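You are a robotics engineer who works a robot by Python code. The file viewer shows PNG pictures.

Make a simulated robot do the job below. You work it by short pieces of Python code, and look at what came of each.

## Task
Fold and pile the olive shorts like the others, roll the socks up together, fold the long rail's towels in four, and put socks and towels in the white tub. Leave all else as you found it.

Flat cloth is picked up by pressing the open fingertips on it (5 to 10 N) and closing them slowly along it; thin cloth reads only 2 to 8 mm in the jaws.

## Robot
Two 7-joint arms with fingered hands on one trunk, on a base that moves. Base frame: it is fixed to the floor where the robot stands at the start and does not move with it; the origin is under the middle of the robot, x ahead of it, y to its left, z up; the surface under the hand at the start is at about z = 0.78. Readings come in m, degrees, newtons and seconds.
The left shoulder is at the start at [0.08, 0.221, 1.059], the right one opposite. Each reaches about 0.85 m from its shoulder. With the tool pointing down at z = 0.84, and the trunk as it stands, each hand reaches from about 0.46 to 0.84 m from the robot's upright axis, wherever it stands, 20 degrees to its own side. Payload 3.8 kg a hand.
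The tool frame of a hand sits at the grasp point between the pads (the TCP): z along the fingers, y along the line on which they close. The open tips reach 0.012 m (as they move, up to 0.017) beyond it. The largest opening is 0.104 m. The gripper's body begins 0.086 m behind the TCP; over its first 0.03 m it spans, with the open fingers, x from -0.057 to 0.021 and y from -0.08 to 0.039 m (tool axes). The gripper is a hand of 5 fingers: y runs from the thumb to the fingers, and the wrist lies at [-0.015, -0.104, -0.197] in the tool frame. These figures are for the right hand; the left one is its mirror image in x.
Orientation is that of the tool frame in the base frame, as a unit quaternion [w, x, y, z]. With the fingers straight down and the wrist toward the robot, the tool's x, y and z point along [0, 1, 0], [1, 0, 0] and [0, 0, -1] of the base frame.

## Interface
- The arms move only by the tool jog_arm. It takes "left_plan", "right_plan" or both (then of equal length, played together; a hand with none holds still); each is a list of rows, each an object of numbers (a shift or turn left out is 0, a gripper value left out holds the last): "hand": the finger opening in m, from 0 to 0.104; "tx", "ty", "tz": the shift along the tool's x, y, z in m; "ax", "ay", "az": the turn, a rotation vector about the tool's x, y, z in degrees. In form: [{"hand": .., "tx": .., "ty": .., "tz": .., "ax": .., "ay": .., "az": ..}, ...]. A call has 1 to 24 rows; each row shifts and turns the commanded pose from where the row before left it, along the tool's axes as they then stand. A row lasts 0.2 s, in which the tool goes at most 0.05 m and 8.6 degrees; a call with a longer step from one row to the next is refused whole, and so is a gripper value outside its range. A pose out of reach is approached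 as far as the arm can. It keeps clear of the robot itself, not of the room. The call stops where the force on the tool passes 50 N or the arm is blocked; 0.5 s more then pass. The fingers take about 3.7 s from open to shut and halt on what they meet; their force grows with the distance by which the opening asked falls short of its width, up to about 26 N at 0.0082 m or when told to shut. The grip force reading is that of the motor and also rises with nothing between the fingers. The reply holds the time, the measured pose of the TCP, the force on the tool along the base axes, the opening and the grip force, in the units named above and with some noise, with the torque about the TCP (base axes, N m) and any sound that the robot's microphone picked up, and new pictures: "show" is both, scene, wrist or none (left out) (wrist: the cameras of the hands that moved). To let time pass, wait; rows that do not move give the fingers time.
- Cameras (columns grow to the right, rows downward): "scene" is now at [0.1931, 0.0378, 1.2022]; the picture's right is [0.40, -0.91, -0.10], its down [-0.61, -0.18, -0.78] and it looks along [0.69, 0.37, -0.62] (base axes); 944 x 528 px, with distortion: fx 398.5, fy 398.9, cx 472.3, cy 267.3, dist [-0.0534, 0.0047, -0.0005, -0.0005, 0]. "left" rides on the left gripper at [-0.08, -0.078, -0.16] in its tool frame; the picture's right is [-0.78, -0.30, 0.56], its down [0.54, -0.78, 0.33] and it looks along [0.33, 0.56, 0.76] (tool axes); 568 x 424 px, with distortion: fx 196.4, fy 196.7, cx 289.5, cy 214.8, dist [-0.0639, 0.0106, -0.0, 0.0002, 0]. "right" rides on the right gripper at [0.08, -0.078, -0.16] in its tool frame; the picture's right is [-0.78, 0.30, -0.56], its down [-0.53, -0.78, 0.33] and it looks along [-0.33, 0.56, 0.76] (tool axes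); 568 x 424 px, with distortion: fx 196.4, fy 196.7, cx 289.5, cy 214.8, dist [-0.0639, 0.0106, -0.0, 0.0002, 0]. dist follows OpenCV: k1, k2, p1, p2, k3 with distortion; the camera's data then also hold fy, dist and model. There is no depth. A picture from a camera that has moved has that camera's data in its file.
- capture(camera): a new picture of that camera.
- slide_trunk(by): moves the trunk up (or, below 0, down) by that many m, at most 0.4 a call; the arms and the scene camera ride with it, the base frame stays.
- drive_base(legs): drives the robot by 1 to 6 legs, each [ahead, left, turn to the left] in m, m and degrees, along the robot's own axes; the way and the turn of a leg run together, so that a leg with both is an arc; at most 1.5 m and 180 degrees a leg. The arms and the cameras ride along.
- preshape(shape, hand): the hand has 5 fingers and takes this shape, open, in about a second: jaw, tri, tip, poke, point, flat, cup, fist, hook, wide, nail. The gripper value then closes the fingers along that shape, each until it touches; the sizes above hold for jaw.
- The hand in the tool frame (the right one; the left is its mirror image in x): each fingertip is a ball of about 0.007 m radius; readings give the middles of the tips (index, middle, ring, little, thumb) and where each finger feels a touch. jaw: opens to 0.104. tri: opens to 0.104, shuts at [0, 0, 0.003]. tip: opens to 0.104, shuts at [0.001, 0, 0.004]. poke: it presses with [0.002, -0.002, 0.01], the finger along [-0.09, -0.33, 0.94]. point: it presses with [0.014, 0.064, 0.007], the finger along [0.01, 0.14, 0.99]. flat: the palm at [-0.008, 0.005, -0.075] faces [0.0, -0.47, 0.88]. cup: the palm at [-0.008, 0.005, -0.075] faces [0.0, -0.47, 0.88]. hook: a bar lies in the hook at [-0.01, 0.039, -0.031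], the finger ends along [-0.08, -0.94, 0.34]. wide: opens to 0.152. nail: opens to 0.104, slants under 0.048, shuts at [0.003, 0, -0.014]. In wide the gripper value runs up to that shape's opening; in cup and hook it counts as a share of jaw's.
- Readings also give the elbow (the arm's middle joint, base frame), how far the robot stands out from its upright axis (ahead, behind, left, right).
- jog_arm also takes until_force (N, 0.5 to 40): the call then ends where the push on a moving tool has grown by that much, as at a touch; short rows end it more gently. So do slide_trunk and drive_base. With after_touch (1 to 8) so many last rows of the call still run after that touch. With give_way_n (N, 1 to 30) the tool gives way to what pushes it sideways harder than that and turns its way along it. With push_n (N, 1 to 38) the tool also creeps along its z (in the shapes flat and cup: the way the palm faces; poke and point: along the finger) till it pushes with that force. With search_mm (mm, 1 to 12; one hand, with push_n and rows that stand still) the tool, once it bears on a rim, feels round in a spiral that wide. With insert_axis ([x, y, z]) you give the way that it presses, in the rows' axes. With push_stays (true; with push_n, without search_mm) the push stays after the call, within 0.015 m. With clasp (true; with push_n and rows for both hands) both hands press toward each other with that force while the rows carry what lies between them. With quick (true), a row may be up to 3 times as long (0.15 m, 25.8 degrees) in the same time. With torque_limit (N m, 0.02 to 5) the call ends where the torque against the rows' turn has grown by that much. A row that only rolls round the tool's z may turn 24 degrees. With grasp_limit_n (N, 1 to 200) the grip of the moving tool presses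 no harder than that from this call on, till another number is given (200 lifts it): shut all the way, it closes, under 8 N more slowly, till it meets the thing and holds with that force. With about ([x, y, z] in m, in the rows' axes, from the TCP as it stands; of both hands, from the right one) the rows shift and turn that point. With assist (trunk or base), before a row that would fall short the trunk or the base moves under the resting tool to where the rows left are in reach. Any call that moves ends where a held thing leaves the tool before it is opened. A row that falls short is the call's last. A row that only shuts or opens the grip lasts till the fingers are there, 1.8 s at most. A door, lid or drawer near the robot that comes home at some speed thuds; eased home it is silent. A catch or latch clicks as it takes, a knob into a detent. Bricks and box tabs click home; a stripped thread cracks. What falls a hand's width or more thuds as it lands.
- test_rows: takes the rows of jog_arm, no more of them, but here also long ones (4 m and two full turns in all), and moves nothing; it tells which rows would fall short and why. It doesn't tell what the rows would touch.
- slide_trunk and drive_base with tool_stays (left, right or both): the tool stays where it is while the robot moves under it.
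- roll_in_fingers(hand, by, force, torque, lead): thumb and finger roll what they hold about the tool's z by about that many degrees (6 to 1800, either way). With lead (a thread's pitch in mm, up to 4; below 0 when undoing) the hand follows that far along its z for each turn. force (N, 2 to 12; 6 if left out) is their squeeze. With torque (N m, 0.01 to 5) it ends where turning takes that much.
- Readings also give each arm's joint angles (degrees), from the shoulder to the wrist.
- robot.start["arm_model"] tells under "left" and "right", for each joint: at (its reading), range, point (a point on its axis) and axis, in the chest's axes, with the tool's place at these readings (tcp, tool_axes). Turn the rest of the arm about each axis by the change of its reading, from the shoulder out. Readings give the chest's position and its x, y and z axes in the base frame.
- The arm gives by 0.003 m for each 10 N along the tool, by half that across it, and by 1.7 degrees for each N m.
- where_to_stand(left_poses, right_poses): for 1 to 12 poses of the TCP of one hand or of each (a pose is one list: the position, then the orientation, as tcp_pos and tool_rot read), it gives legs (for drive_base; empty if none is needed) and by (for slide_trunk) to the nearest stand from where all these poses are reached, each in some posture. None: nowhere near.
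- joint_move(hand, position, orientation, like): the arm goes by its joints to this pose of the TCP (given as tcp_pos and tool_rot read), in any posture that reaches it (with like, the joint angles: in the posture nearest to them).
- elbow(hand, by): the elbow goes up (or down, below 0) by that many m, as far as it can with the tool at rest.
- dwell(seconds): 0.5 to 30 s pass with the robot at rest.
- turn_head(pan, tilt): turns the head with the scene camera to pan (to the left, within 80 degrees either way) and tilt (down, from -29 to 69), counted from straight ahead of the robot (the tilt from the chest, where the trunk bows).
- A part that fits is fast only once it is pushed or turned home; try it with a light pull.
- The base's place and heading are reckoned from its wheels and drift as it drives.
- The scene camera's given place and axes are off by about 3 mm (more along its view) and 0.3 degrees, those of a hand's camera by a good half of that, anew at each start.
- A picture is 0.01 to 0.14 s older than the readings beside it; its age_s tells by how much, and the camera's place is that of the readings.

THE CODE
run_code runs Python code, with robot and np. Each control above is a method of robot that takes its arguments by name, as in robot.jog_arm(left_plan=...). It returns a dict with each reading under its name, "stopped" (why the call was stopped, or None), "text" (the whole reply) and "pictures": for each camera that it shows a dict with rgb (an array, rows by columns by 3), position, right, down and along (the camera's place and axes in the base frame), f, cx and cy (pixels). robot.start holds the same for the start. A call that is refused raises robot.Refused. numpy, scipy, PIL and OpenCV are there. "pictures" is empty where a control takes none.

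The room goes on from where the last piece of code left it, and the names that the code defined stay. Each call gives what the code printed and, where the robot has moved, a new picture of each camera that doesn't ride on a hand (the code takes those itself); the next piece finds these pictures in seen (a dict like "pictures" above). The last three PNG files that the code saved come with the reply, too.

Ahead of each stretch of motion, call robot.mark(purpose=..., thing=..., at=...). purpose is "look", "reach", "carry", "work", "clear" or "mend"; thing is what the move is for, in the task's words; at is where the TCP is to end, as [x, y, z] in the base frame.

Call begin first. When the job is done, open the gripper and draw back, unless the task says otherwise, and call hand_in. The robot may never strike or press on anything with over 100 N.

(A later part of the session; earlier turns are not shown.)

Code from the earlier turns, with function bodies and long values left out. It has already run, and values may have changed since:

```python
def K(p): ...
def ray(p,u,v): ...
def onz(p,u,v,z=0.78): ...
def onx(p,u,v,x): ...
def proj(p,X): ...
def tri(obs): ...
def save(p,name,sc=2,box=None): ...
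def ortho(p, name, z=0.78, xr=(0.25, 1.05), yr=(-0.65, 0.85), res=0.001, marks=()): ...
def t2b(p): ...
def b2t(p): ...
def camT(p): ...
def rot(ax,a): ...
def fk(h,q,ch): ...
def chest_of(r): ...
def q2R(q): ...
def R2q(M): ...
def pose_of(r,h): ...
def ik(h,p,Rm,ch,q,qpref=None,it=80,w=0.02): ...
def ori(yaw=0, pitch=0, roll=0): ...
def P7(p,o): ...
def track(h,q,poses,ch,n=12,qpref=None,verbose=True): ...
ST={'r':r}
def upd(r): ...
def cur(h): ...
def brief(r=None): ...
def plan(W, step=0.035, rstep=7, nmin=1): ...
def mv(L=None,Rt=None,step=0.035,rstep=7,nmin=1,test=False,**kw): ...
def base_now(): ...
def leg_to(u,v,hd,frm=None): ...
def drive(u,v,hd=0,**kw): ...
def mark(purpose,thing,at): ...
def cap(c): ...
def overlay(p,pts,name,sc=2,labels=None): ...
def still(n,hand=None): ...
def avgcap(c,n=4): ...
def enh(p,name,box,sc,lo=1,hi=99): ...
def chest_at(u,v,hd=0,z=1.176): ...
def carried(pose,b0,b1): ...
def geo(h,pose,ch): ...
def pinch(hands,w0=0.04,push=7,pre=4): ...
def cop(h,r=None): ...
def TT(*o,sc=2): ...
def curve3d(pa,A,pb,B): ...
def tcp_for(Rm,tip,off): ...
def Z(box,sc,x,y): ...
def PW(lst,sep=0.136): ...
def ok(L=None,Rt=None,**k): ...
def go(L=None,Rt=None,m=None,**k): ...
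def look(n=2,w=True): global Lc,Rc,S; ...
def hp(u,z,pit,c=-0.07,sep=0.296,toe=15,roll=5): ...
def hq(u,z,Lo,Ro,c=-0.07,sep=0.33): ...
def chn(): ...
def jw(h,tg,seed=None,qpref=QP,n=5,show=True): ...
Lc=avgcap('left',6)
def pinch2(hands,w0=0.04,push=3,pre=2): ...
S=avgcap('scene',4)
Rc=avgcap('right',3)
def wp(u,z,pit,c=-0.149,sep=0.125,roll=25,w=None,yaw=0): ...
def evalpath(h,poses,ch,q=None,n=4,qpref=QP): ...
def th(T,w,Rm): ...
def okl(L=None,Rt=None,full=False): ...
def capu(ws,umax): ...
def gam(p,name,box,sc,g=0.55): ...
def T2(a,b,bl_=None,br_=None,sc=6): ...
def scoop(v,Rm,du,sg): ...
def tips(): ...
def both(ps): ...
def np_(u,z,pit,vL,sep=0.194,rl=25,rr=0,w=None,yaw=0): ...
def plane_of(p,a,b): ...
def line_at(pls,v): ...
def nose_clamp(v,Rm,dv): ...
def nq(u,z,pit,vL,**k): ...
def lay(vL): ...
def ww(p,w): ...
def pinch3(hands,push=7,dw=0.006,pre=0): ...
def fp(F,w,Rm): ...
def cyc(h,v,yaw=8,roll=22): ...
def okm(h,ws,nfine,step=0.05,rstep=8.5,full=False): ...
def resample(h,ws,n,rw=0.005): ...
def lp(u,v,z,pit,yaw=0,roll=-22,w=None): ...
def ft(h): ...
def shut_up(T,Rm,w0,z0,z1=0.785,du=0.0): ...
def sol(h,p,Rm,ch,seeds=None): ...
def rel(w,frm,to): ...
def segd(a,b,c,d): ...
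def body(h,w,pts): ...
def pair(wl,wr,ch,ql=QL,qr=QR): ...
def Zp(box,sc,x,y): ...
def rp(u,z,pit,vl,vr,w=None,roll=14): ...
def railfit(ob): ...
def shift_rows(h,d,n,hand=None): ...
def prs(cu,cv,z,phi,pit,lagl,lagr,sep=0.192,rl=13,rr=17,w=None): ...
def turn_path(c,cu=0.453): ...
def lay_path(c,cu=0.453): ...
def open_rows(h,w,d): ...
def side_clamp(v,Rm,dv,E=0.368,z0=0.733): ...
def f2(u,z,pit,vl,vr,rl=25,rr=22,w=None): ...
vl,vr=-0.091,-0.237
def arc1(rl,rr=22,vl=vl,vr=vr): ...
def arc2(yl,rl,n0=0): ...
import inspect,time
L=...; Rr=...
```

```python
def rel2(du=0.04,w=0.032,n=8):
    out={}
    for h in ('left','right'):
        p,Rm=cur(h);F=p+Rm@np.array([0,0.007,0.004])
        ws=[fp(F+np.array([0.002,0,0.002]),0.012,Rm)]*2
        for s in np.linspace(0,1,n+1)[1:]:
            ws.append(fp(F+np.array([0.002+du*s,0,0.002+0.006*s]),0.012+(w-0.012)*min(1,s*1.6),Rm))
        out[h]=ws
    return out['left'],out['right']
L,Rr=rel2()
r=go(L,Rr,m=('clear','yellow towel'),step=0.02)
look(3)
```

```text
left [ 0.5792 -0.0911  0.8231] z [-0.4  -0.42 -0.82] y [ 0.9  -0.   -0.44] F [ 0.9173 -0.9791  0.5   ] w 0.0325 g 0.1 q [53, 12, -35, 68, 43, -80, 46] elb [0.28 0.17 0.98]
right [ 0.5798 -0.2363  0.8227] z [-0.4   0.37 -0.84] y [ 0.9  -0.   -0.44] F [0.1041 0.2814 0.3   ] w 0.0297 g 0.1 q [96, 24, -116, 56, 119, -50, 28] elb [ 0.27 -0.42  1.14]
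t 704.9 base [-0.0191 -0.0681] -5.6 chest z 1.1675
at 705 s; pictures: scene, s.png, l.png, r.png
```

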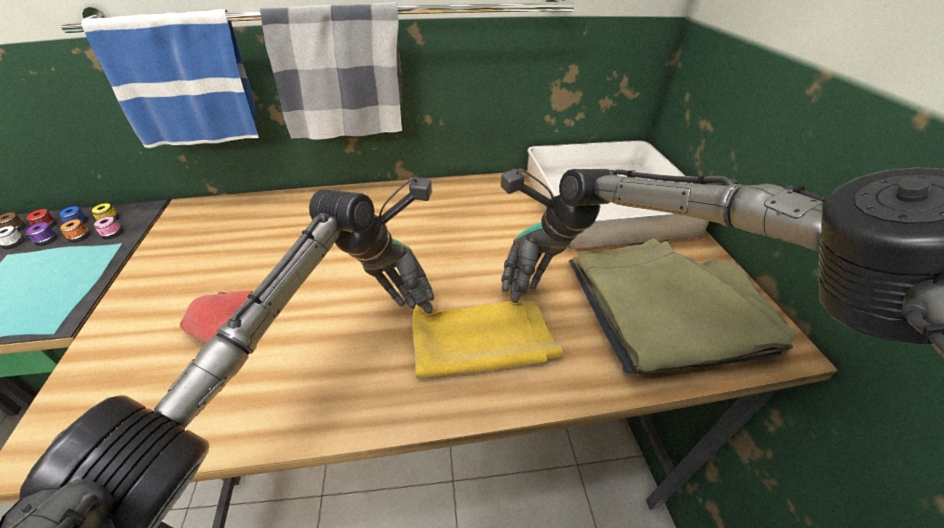

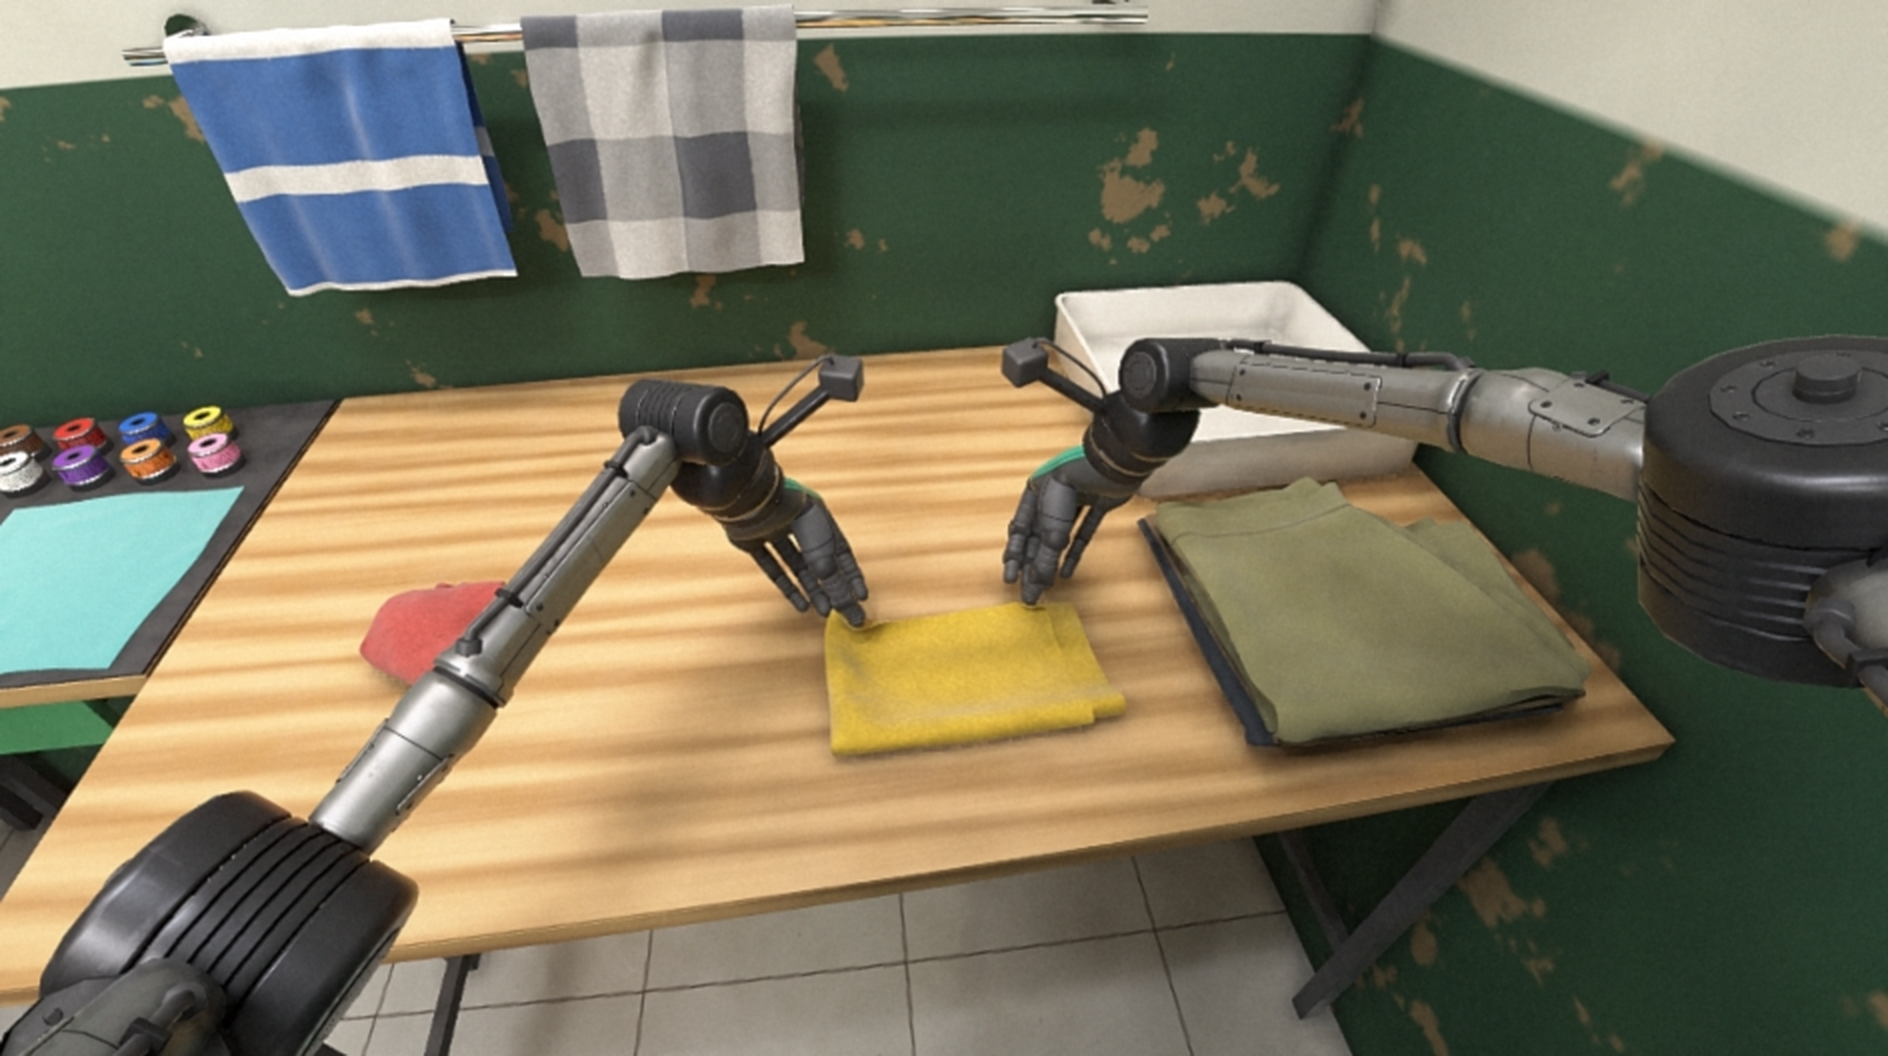

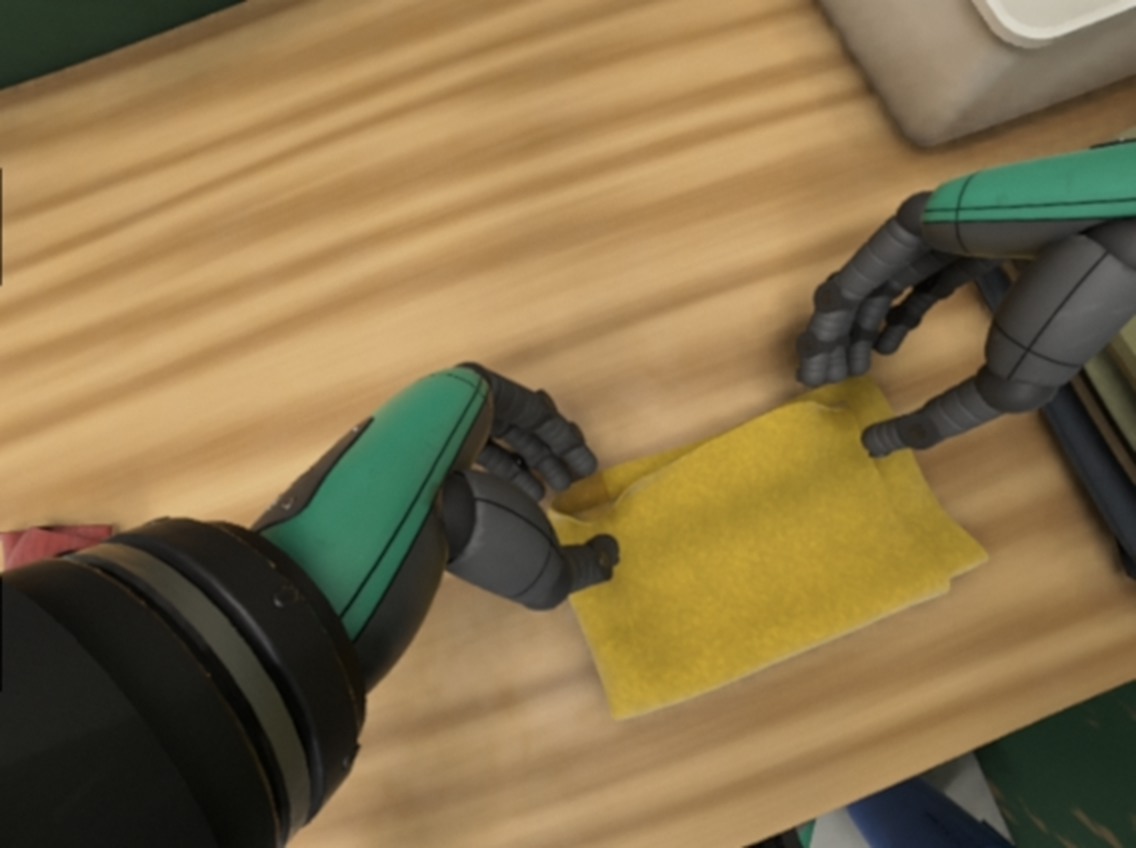

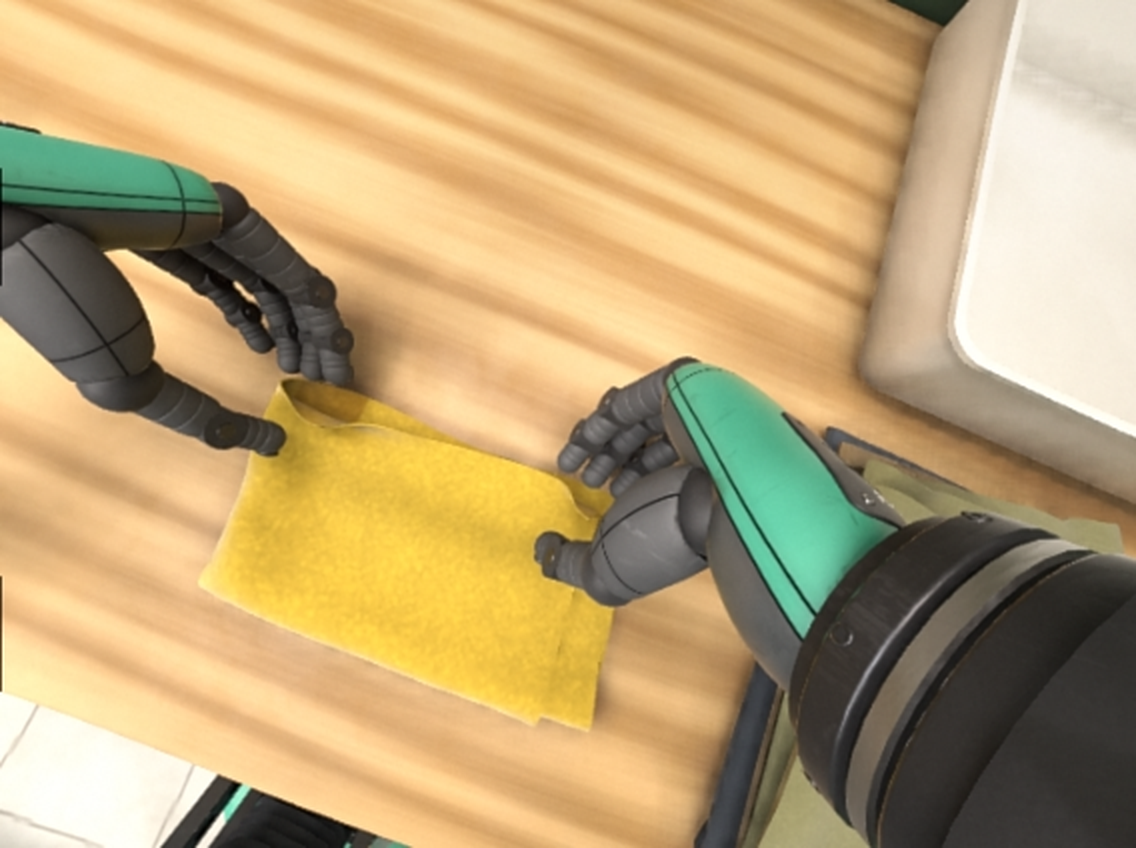

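```python
gam(S,'a.png',(390,270,590,400),7,1.0)
gam(Rc,'b.png',(90,160,330,380),6,1.0)
gam(Lc,'c.png',(250,170,510,370),6,1.0)
```

```text
at 705 s; pictures: a.png, b.png, c.png
```

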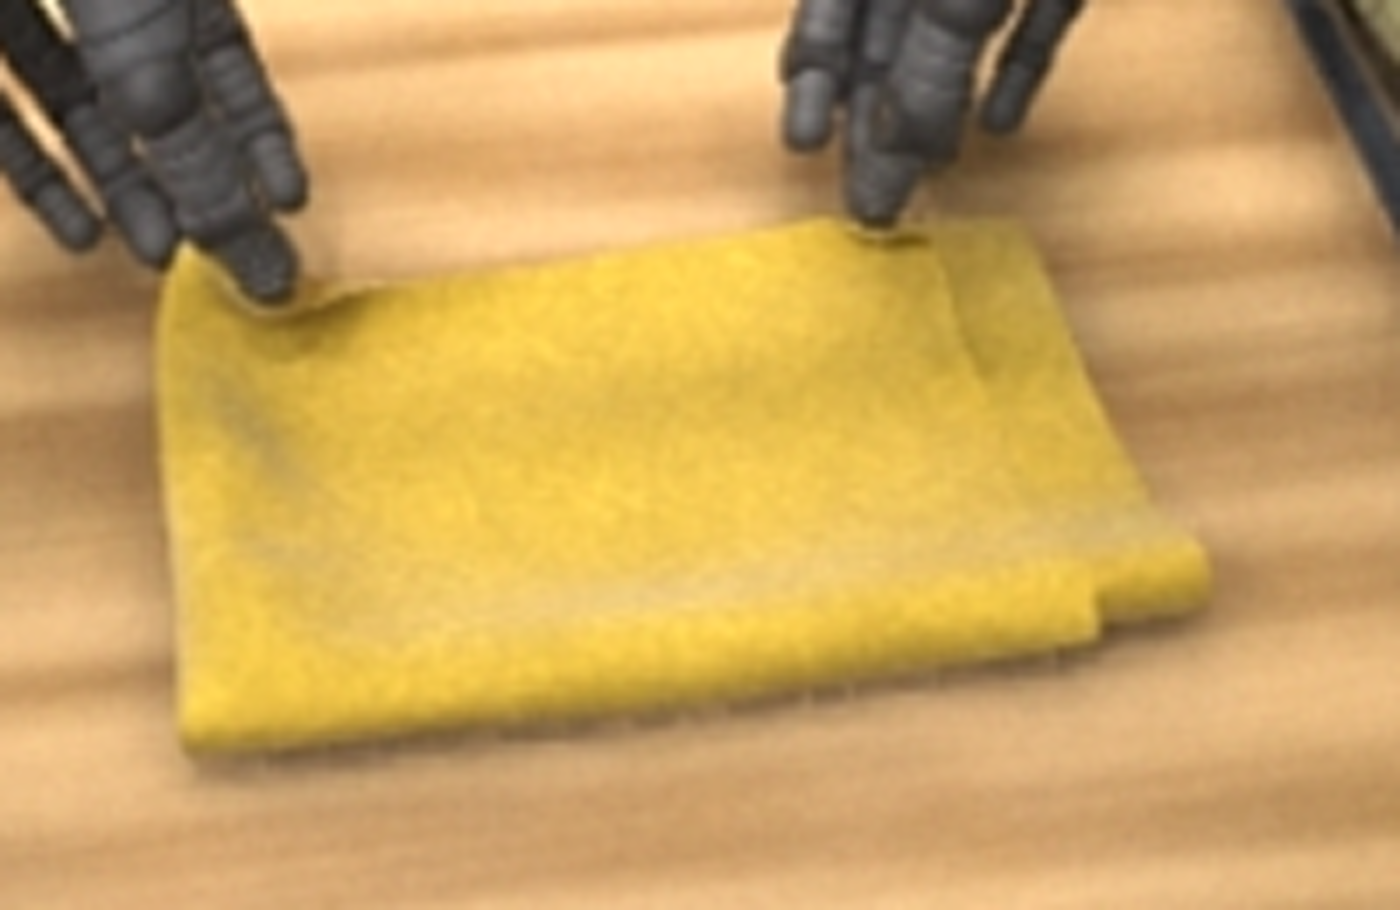

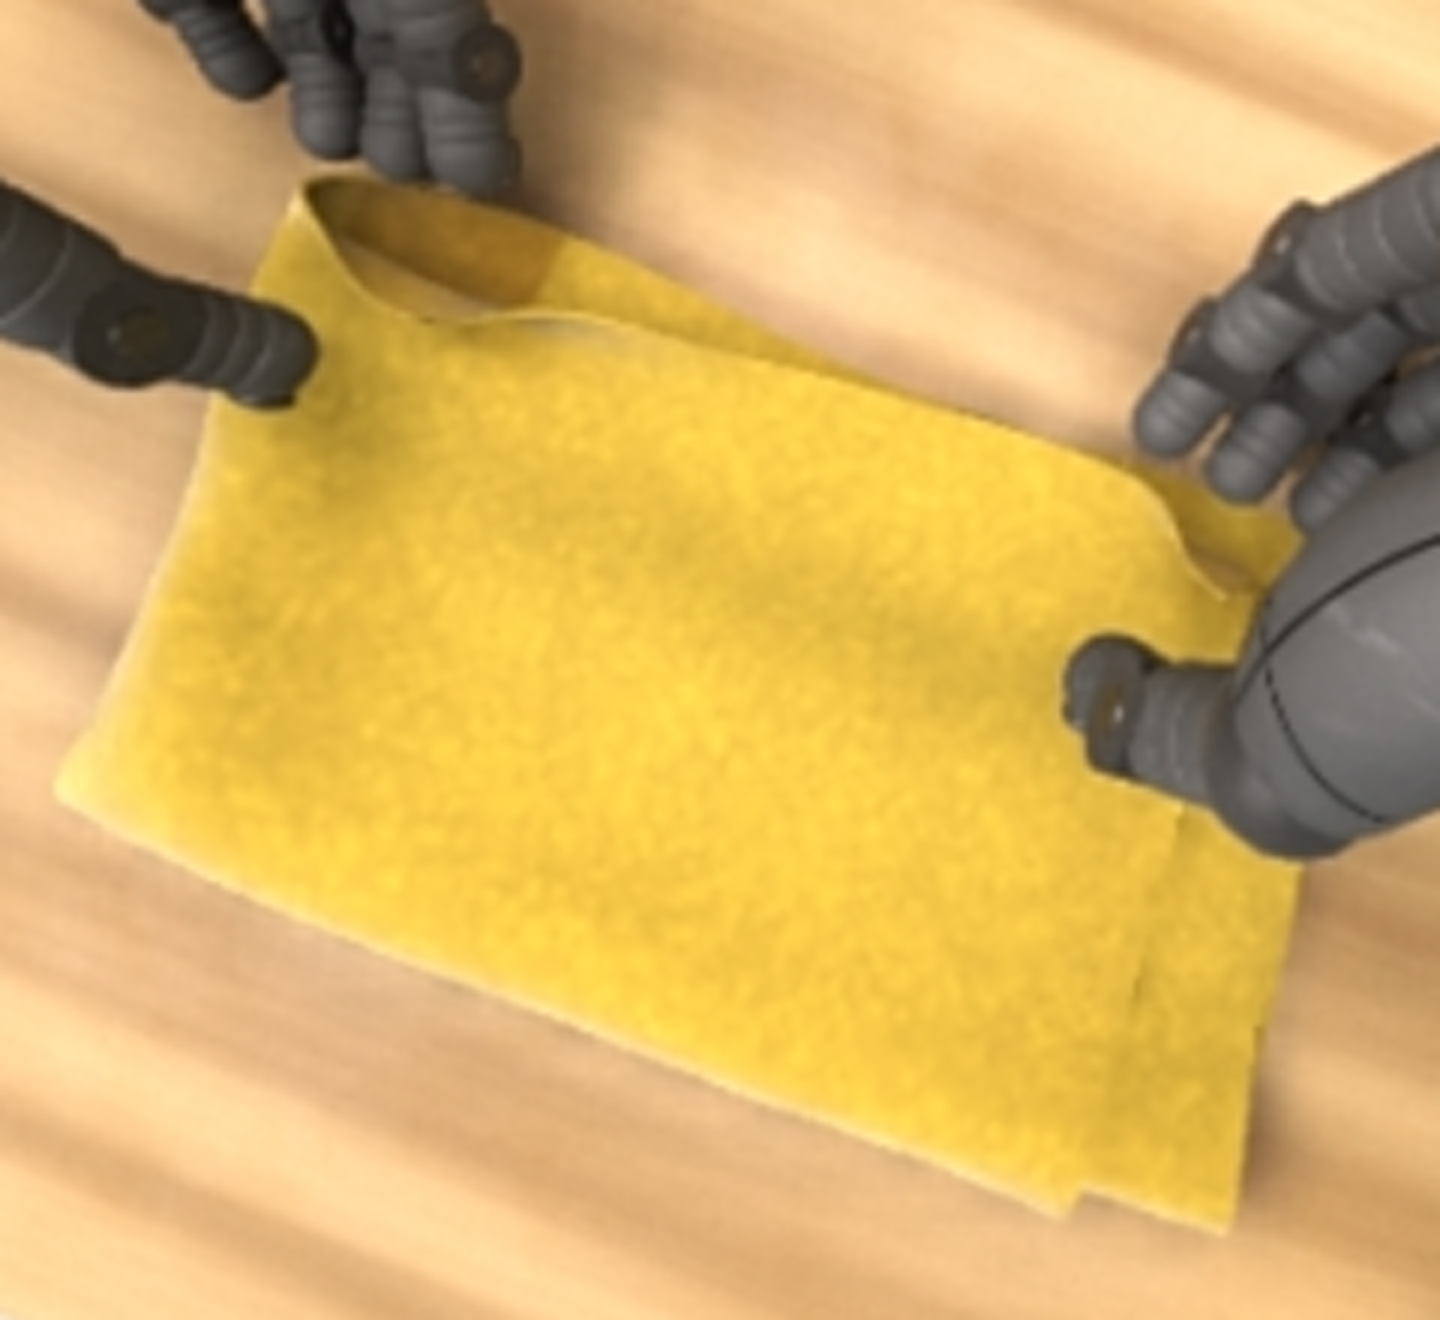

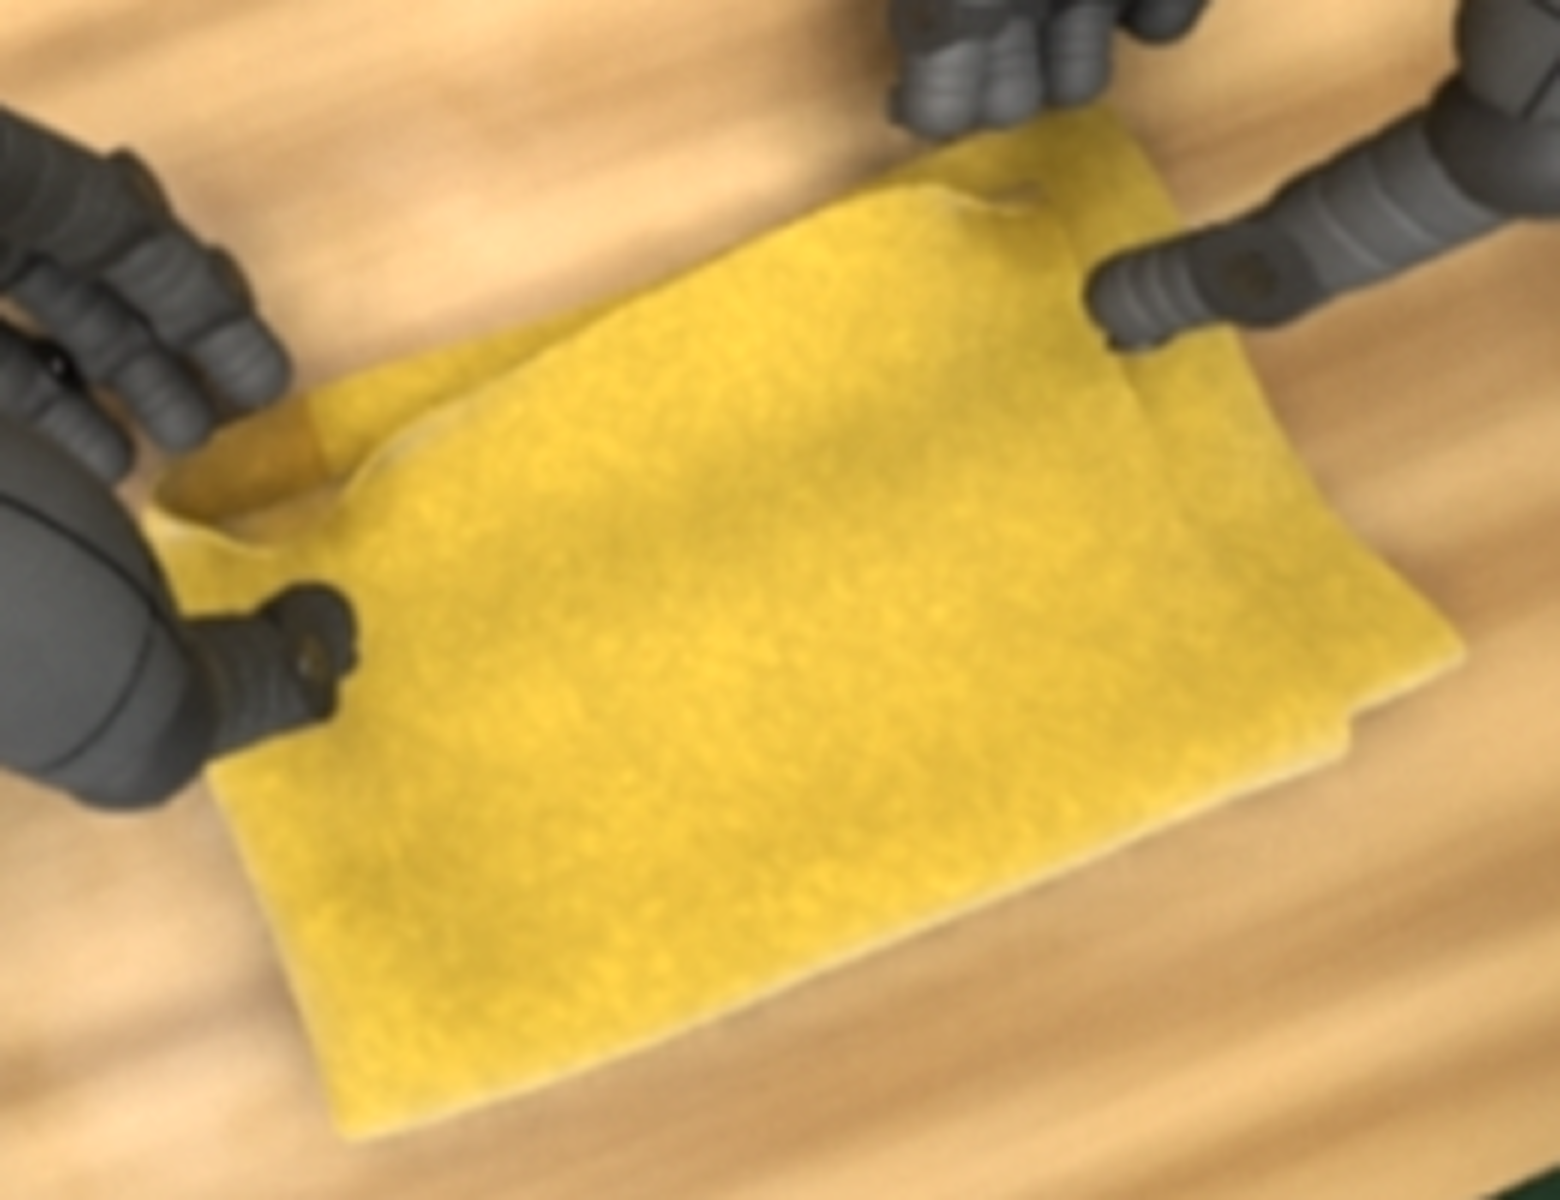

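```python
def th2(u,z,pit,w,vl,vr,rl=20,rr=18): return th((u,vl,z),w,ori(0,pit,-rl)),th((u,vr,z),w,ori(0,pit,rr))
L,Rr=both([th2(0.545,0.828,-6,0.04,-0.088,-0.236,23,20),th2(0.532,0.812,12,0.04,-0.084,-0.236),th2(0.54,0.802,18,0.04,-0.082,-0.236),th2(0.565,0.800,22,0.04,-0.080,-0.238)])
r=go(L,Rr,m=('work','yellow towel, smooth the corner'),step=0.012,rstep=5)
look(3)
```

```text
left [ 0.5907 -0.0784  0.8126] z [ 0.35 -0.34 -0.87] y [0.93 0.   0.37] F [ 0.573   0.1079 -0.3   ] w 0.0409 g 0.1 q [30, 23, -40, 96, -3, -46, 62] elb [0.19 0.23 0.92]
right [ 0.5901 -0.2396  0.8133] z [ 0.35  0.31 -0.88] y [0.93 0.   0.37] F [-0.0938  0.0347 -0.6   ] w 0.0381 g 0.1 q [77, 46, -100, 92, 3, -26, 103] elb [ 0.19 -0.51  1.08]
t 709.0 base [-0.0191 -0.0681] -5.6 chest z 1.1678
at 709 s; pictures: scene, s.png, l.png, r.png
```

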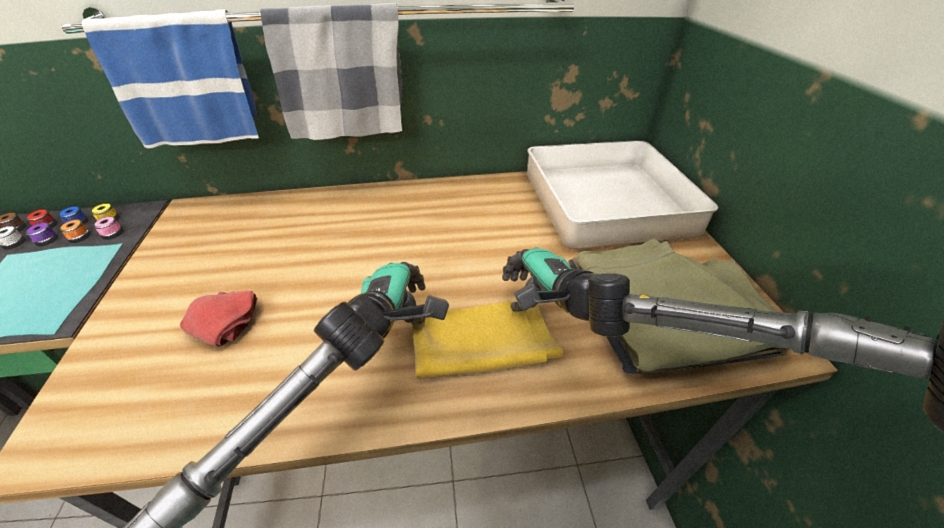

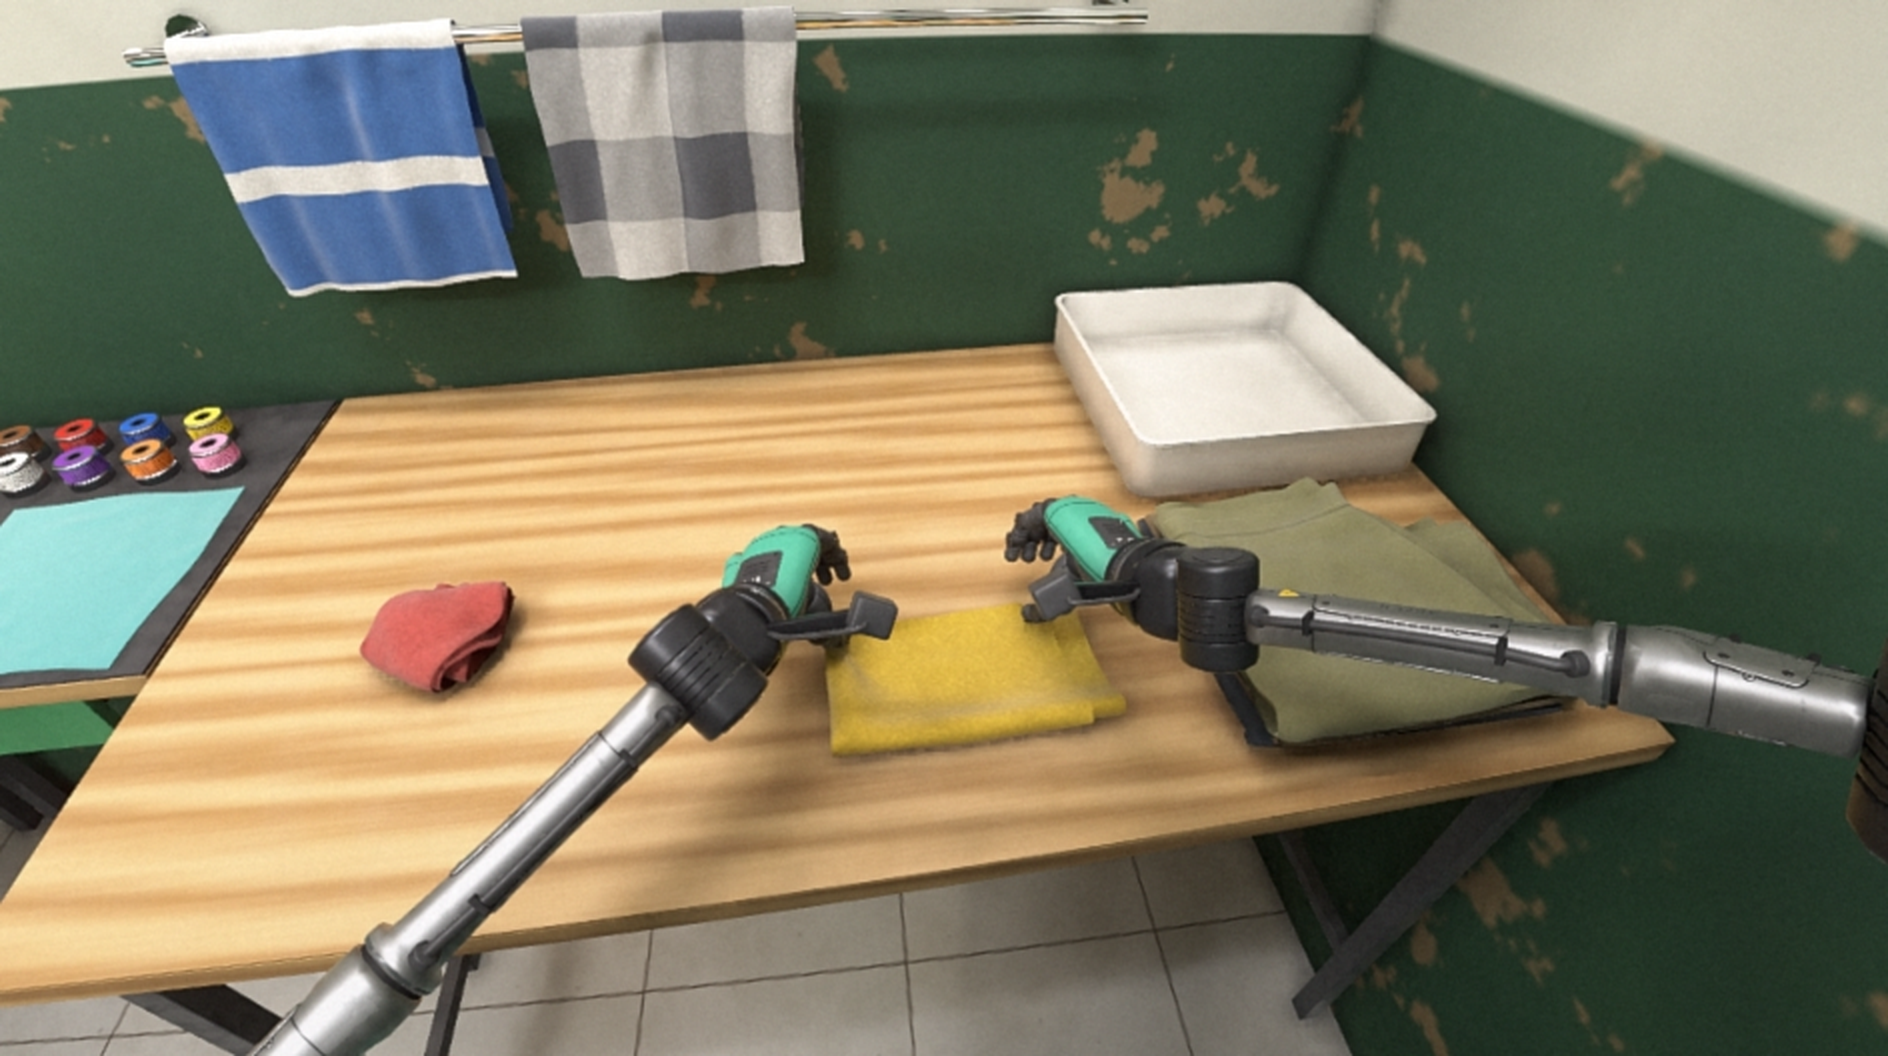

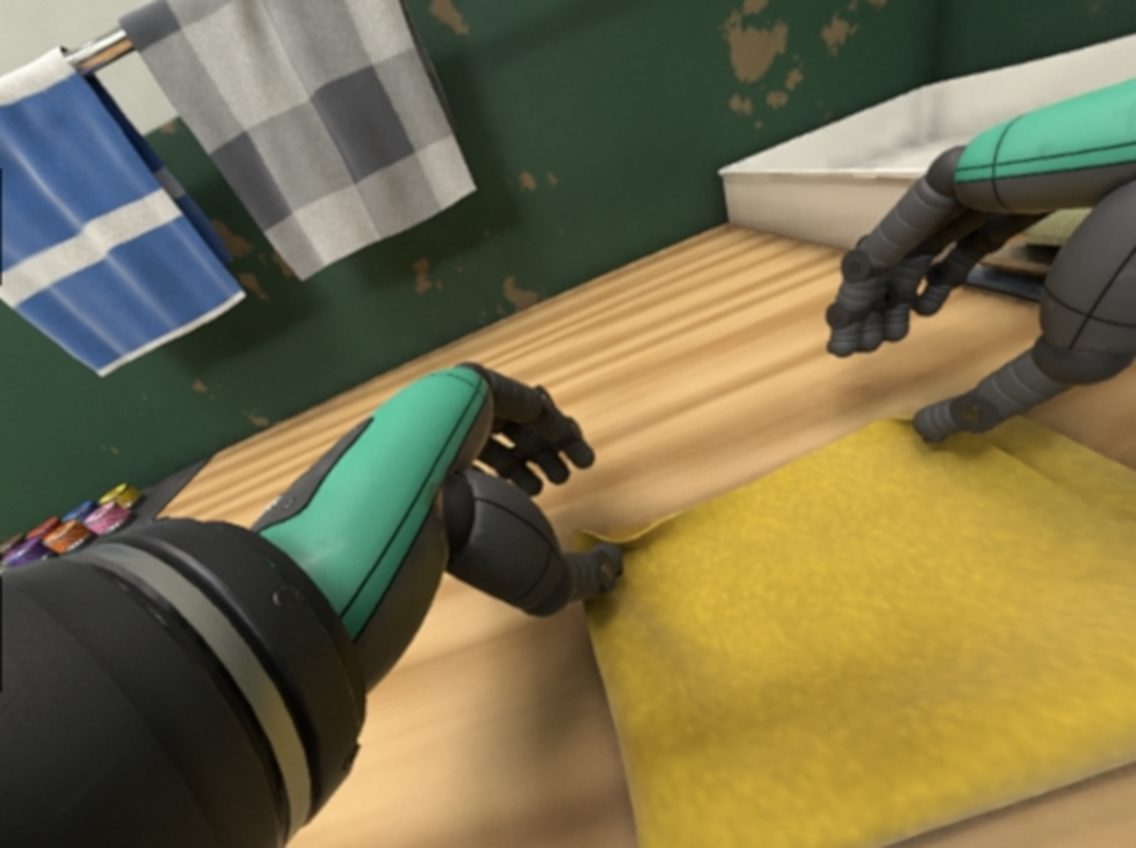

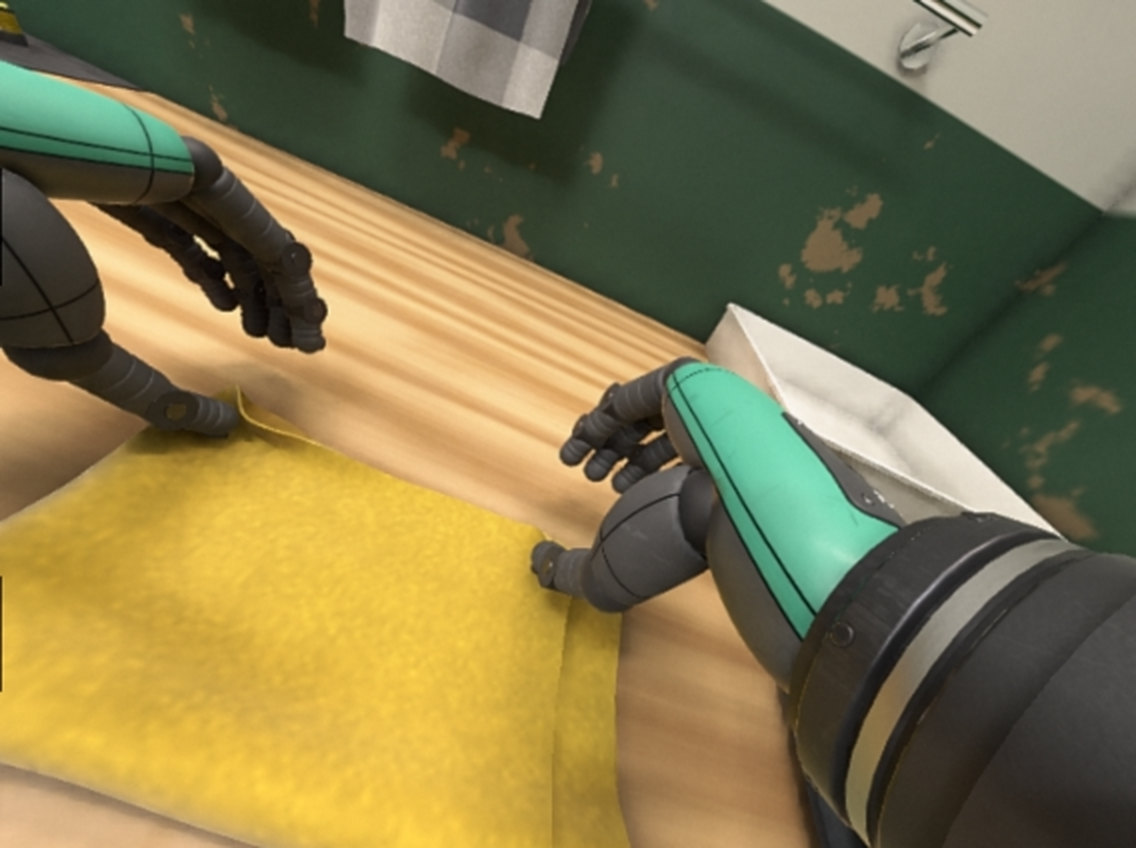

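```python
F0={h:np.array(ST['r'][h+'_force'] if h+'_force' in ST['r'] else [0,0,0]) for h in('left','right')}
print([k for k in ST['r'].keys()])
mark('work','yellow towel',(0.594,-0.078,0.80))
r=upd(robot.jog_arm(left_plan=shift_rows('left',(0.004,0,-0.016),8),right_plan=shift_rows('right',(0.002,0,-0.016),8),until_force=3))
print(r['stopped']);brief();tips()
```

```text
['stopped', 'text', 't', 'left_tcp_pos', 'left_tool_rot', 'left_force', 'left_wrist_torque', 'left_grip_width', 'left_grasp_force', 'left_shape', 'left_fingertips', 'left_joint angles', 'left_elbow', 'right_tcp_pos', 'right_tool_rot', 'right_force', 'right_wrist_torque', 'right_grip_width', 'right_grasp_force', 'right_shape', 'right_fingertips', 'right_joint angles', 'right_elbow', "left joints allow a turn about the tool's z of", "right joints allow a turn about the tool's z of", 'trunk travel left (down, up)', 'robot x, y, heading', 'stands out', 'chest position', 'chest axes', 'head pan, tilt', 'stops so far', 'pictures']
STOPPED: stopped in row 6 (left hand): the force on the tool changed by as much as was asked; the commanded pose now lies on the row's line, as far along as the tool got
stopped in row 6 (left hand): the force on the tool changed by as much as was asked; the commanded pose now lies on the row's line, as far along as the tool got
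left [ 0.5932 -0.0785  0.8056] z [ 0.35 -0.34 -0.87] y [0.93 0.01 0.37] F [0.5936 0.74   1.5   ] w 0.0398 g 0.1 q [30, 22, -40, 94, -4, -44, 62] elb [0.19 0.23 0.92]
right [ 0.5912 -0.2397  0.8048] z [ 0.35  0.31 -0.88] y [0.93 0.   0.37] F [ 0.1735  0.4689 -0.4   ] w 0.0392 g 0.2 q [75, 45, -99, 90, 1, -26, 103] elb [ 0.19 -0.5   1.07]
t 710.7 base [-0.0191 -0.0681] -5.6 chest z 1.1678
left_fingertips: [[-0.006, 0.0272, 0.0038], [0.0113, 0.0274, 0.0039], [0.0286, 0.0266, 0.0], [0.0433, 0.0303, -0.0119], [-0.0004, -0.027, 0.0025]]
right_fingertips: [[0.0065, 0.0273, 0.0042], [-0.0111, 0.0264, 0.0041], [-0.0287, 0.0273, 0.0014], [-0.0433, 0.0291, -0.0122], [0.0006, -0.0284, 0.0039]]
at 711 s; pictures: scene
```

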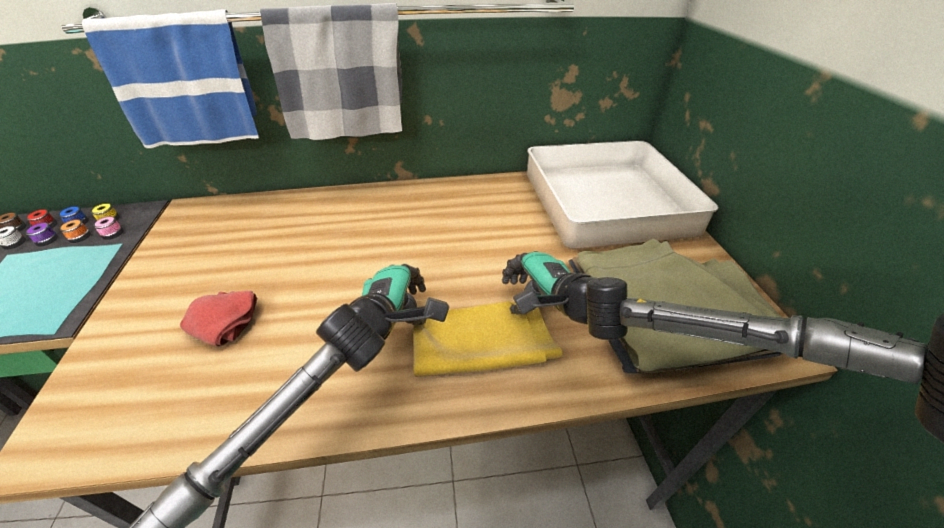

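```python
r=upd(robot.jog_arm(right_plan=shift_rows('right',(0.0,0,-0.010),6),until_force=3))
print(r['stopped']);brief();tips();look(2)
```

```text
STOPPED: stopped in row 4 (right hand): the force on the tool changed by as much as was asked; the commanded pose now lies on the row's line, as far along as the tool got
stopped in row 4 (right hand): the force on the tool changed by as much as was asked; the commanded pose now lies on the row's line, as far along as the tool got
left [ 0.593  -0.0786  0.806 ] z [ 0.35 -0.34 -0.87] y [0.93 0.01 0.37] F [1.087  0.3443 1.2   ] w 0.0412 g 0.1 q [30, 22, -40, 94, -4, -44, 62] elb [0.19 0.23 0.92]
right [ 0.5909 -0.2387  0.8025] z [ 0.35  0.31 -0.88] y [0.93 0.   0.37] F [0.045  0.4098 0.9   ] w 0.0395 g 0.0 q [75, 45, -98, 90, 1, -25, 103] elb [ 0.19 -0.5   1.07]
t 712.0 base [-0.0191 -0.0681] -5.6 chest z 1.168
left_fingertips: [[-0.006, 0.0272, 0.0038], [0.0113, 0.0274, 0.0039], [0.0286, 0.0266, 0.0], [0.0433, 0.0303, -0.0119], [0.001, -0.0282, 0.0031]]
right_fingertips: [[0.0065, 0.0273, 0.0042], [-0.0111, 0.0264, 0.0041], [-0.0287, 0.0273, 0.0014], [-0.0433, 0.0291, -0.0122], [-0.0004, -0.027, 0.0035]]
at 712 s; pictures: scene, s.png, l.png, r.png
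```

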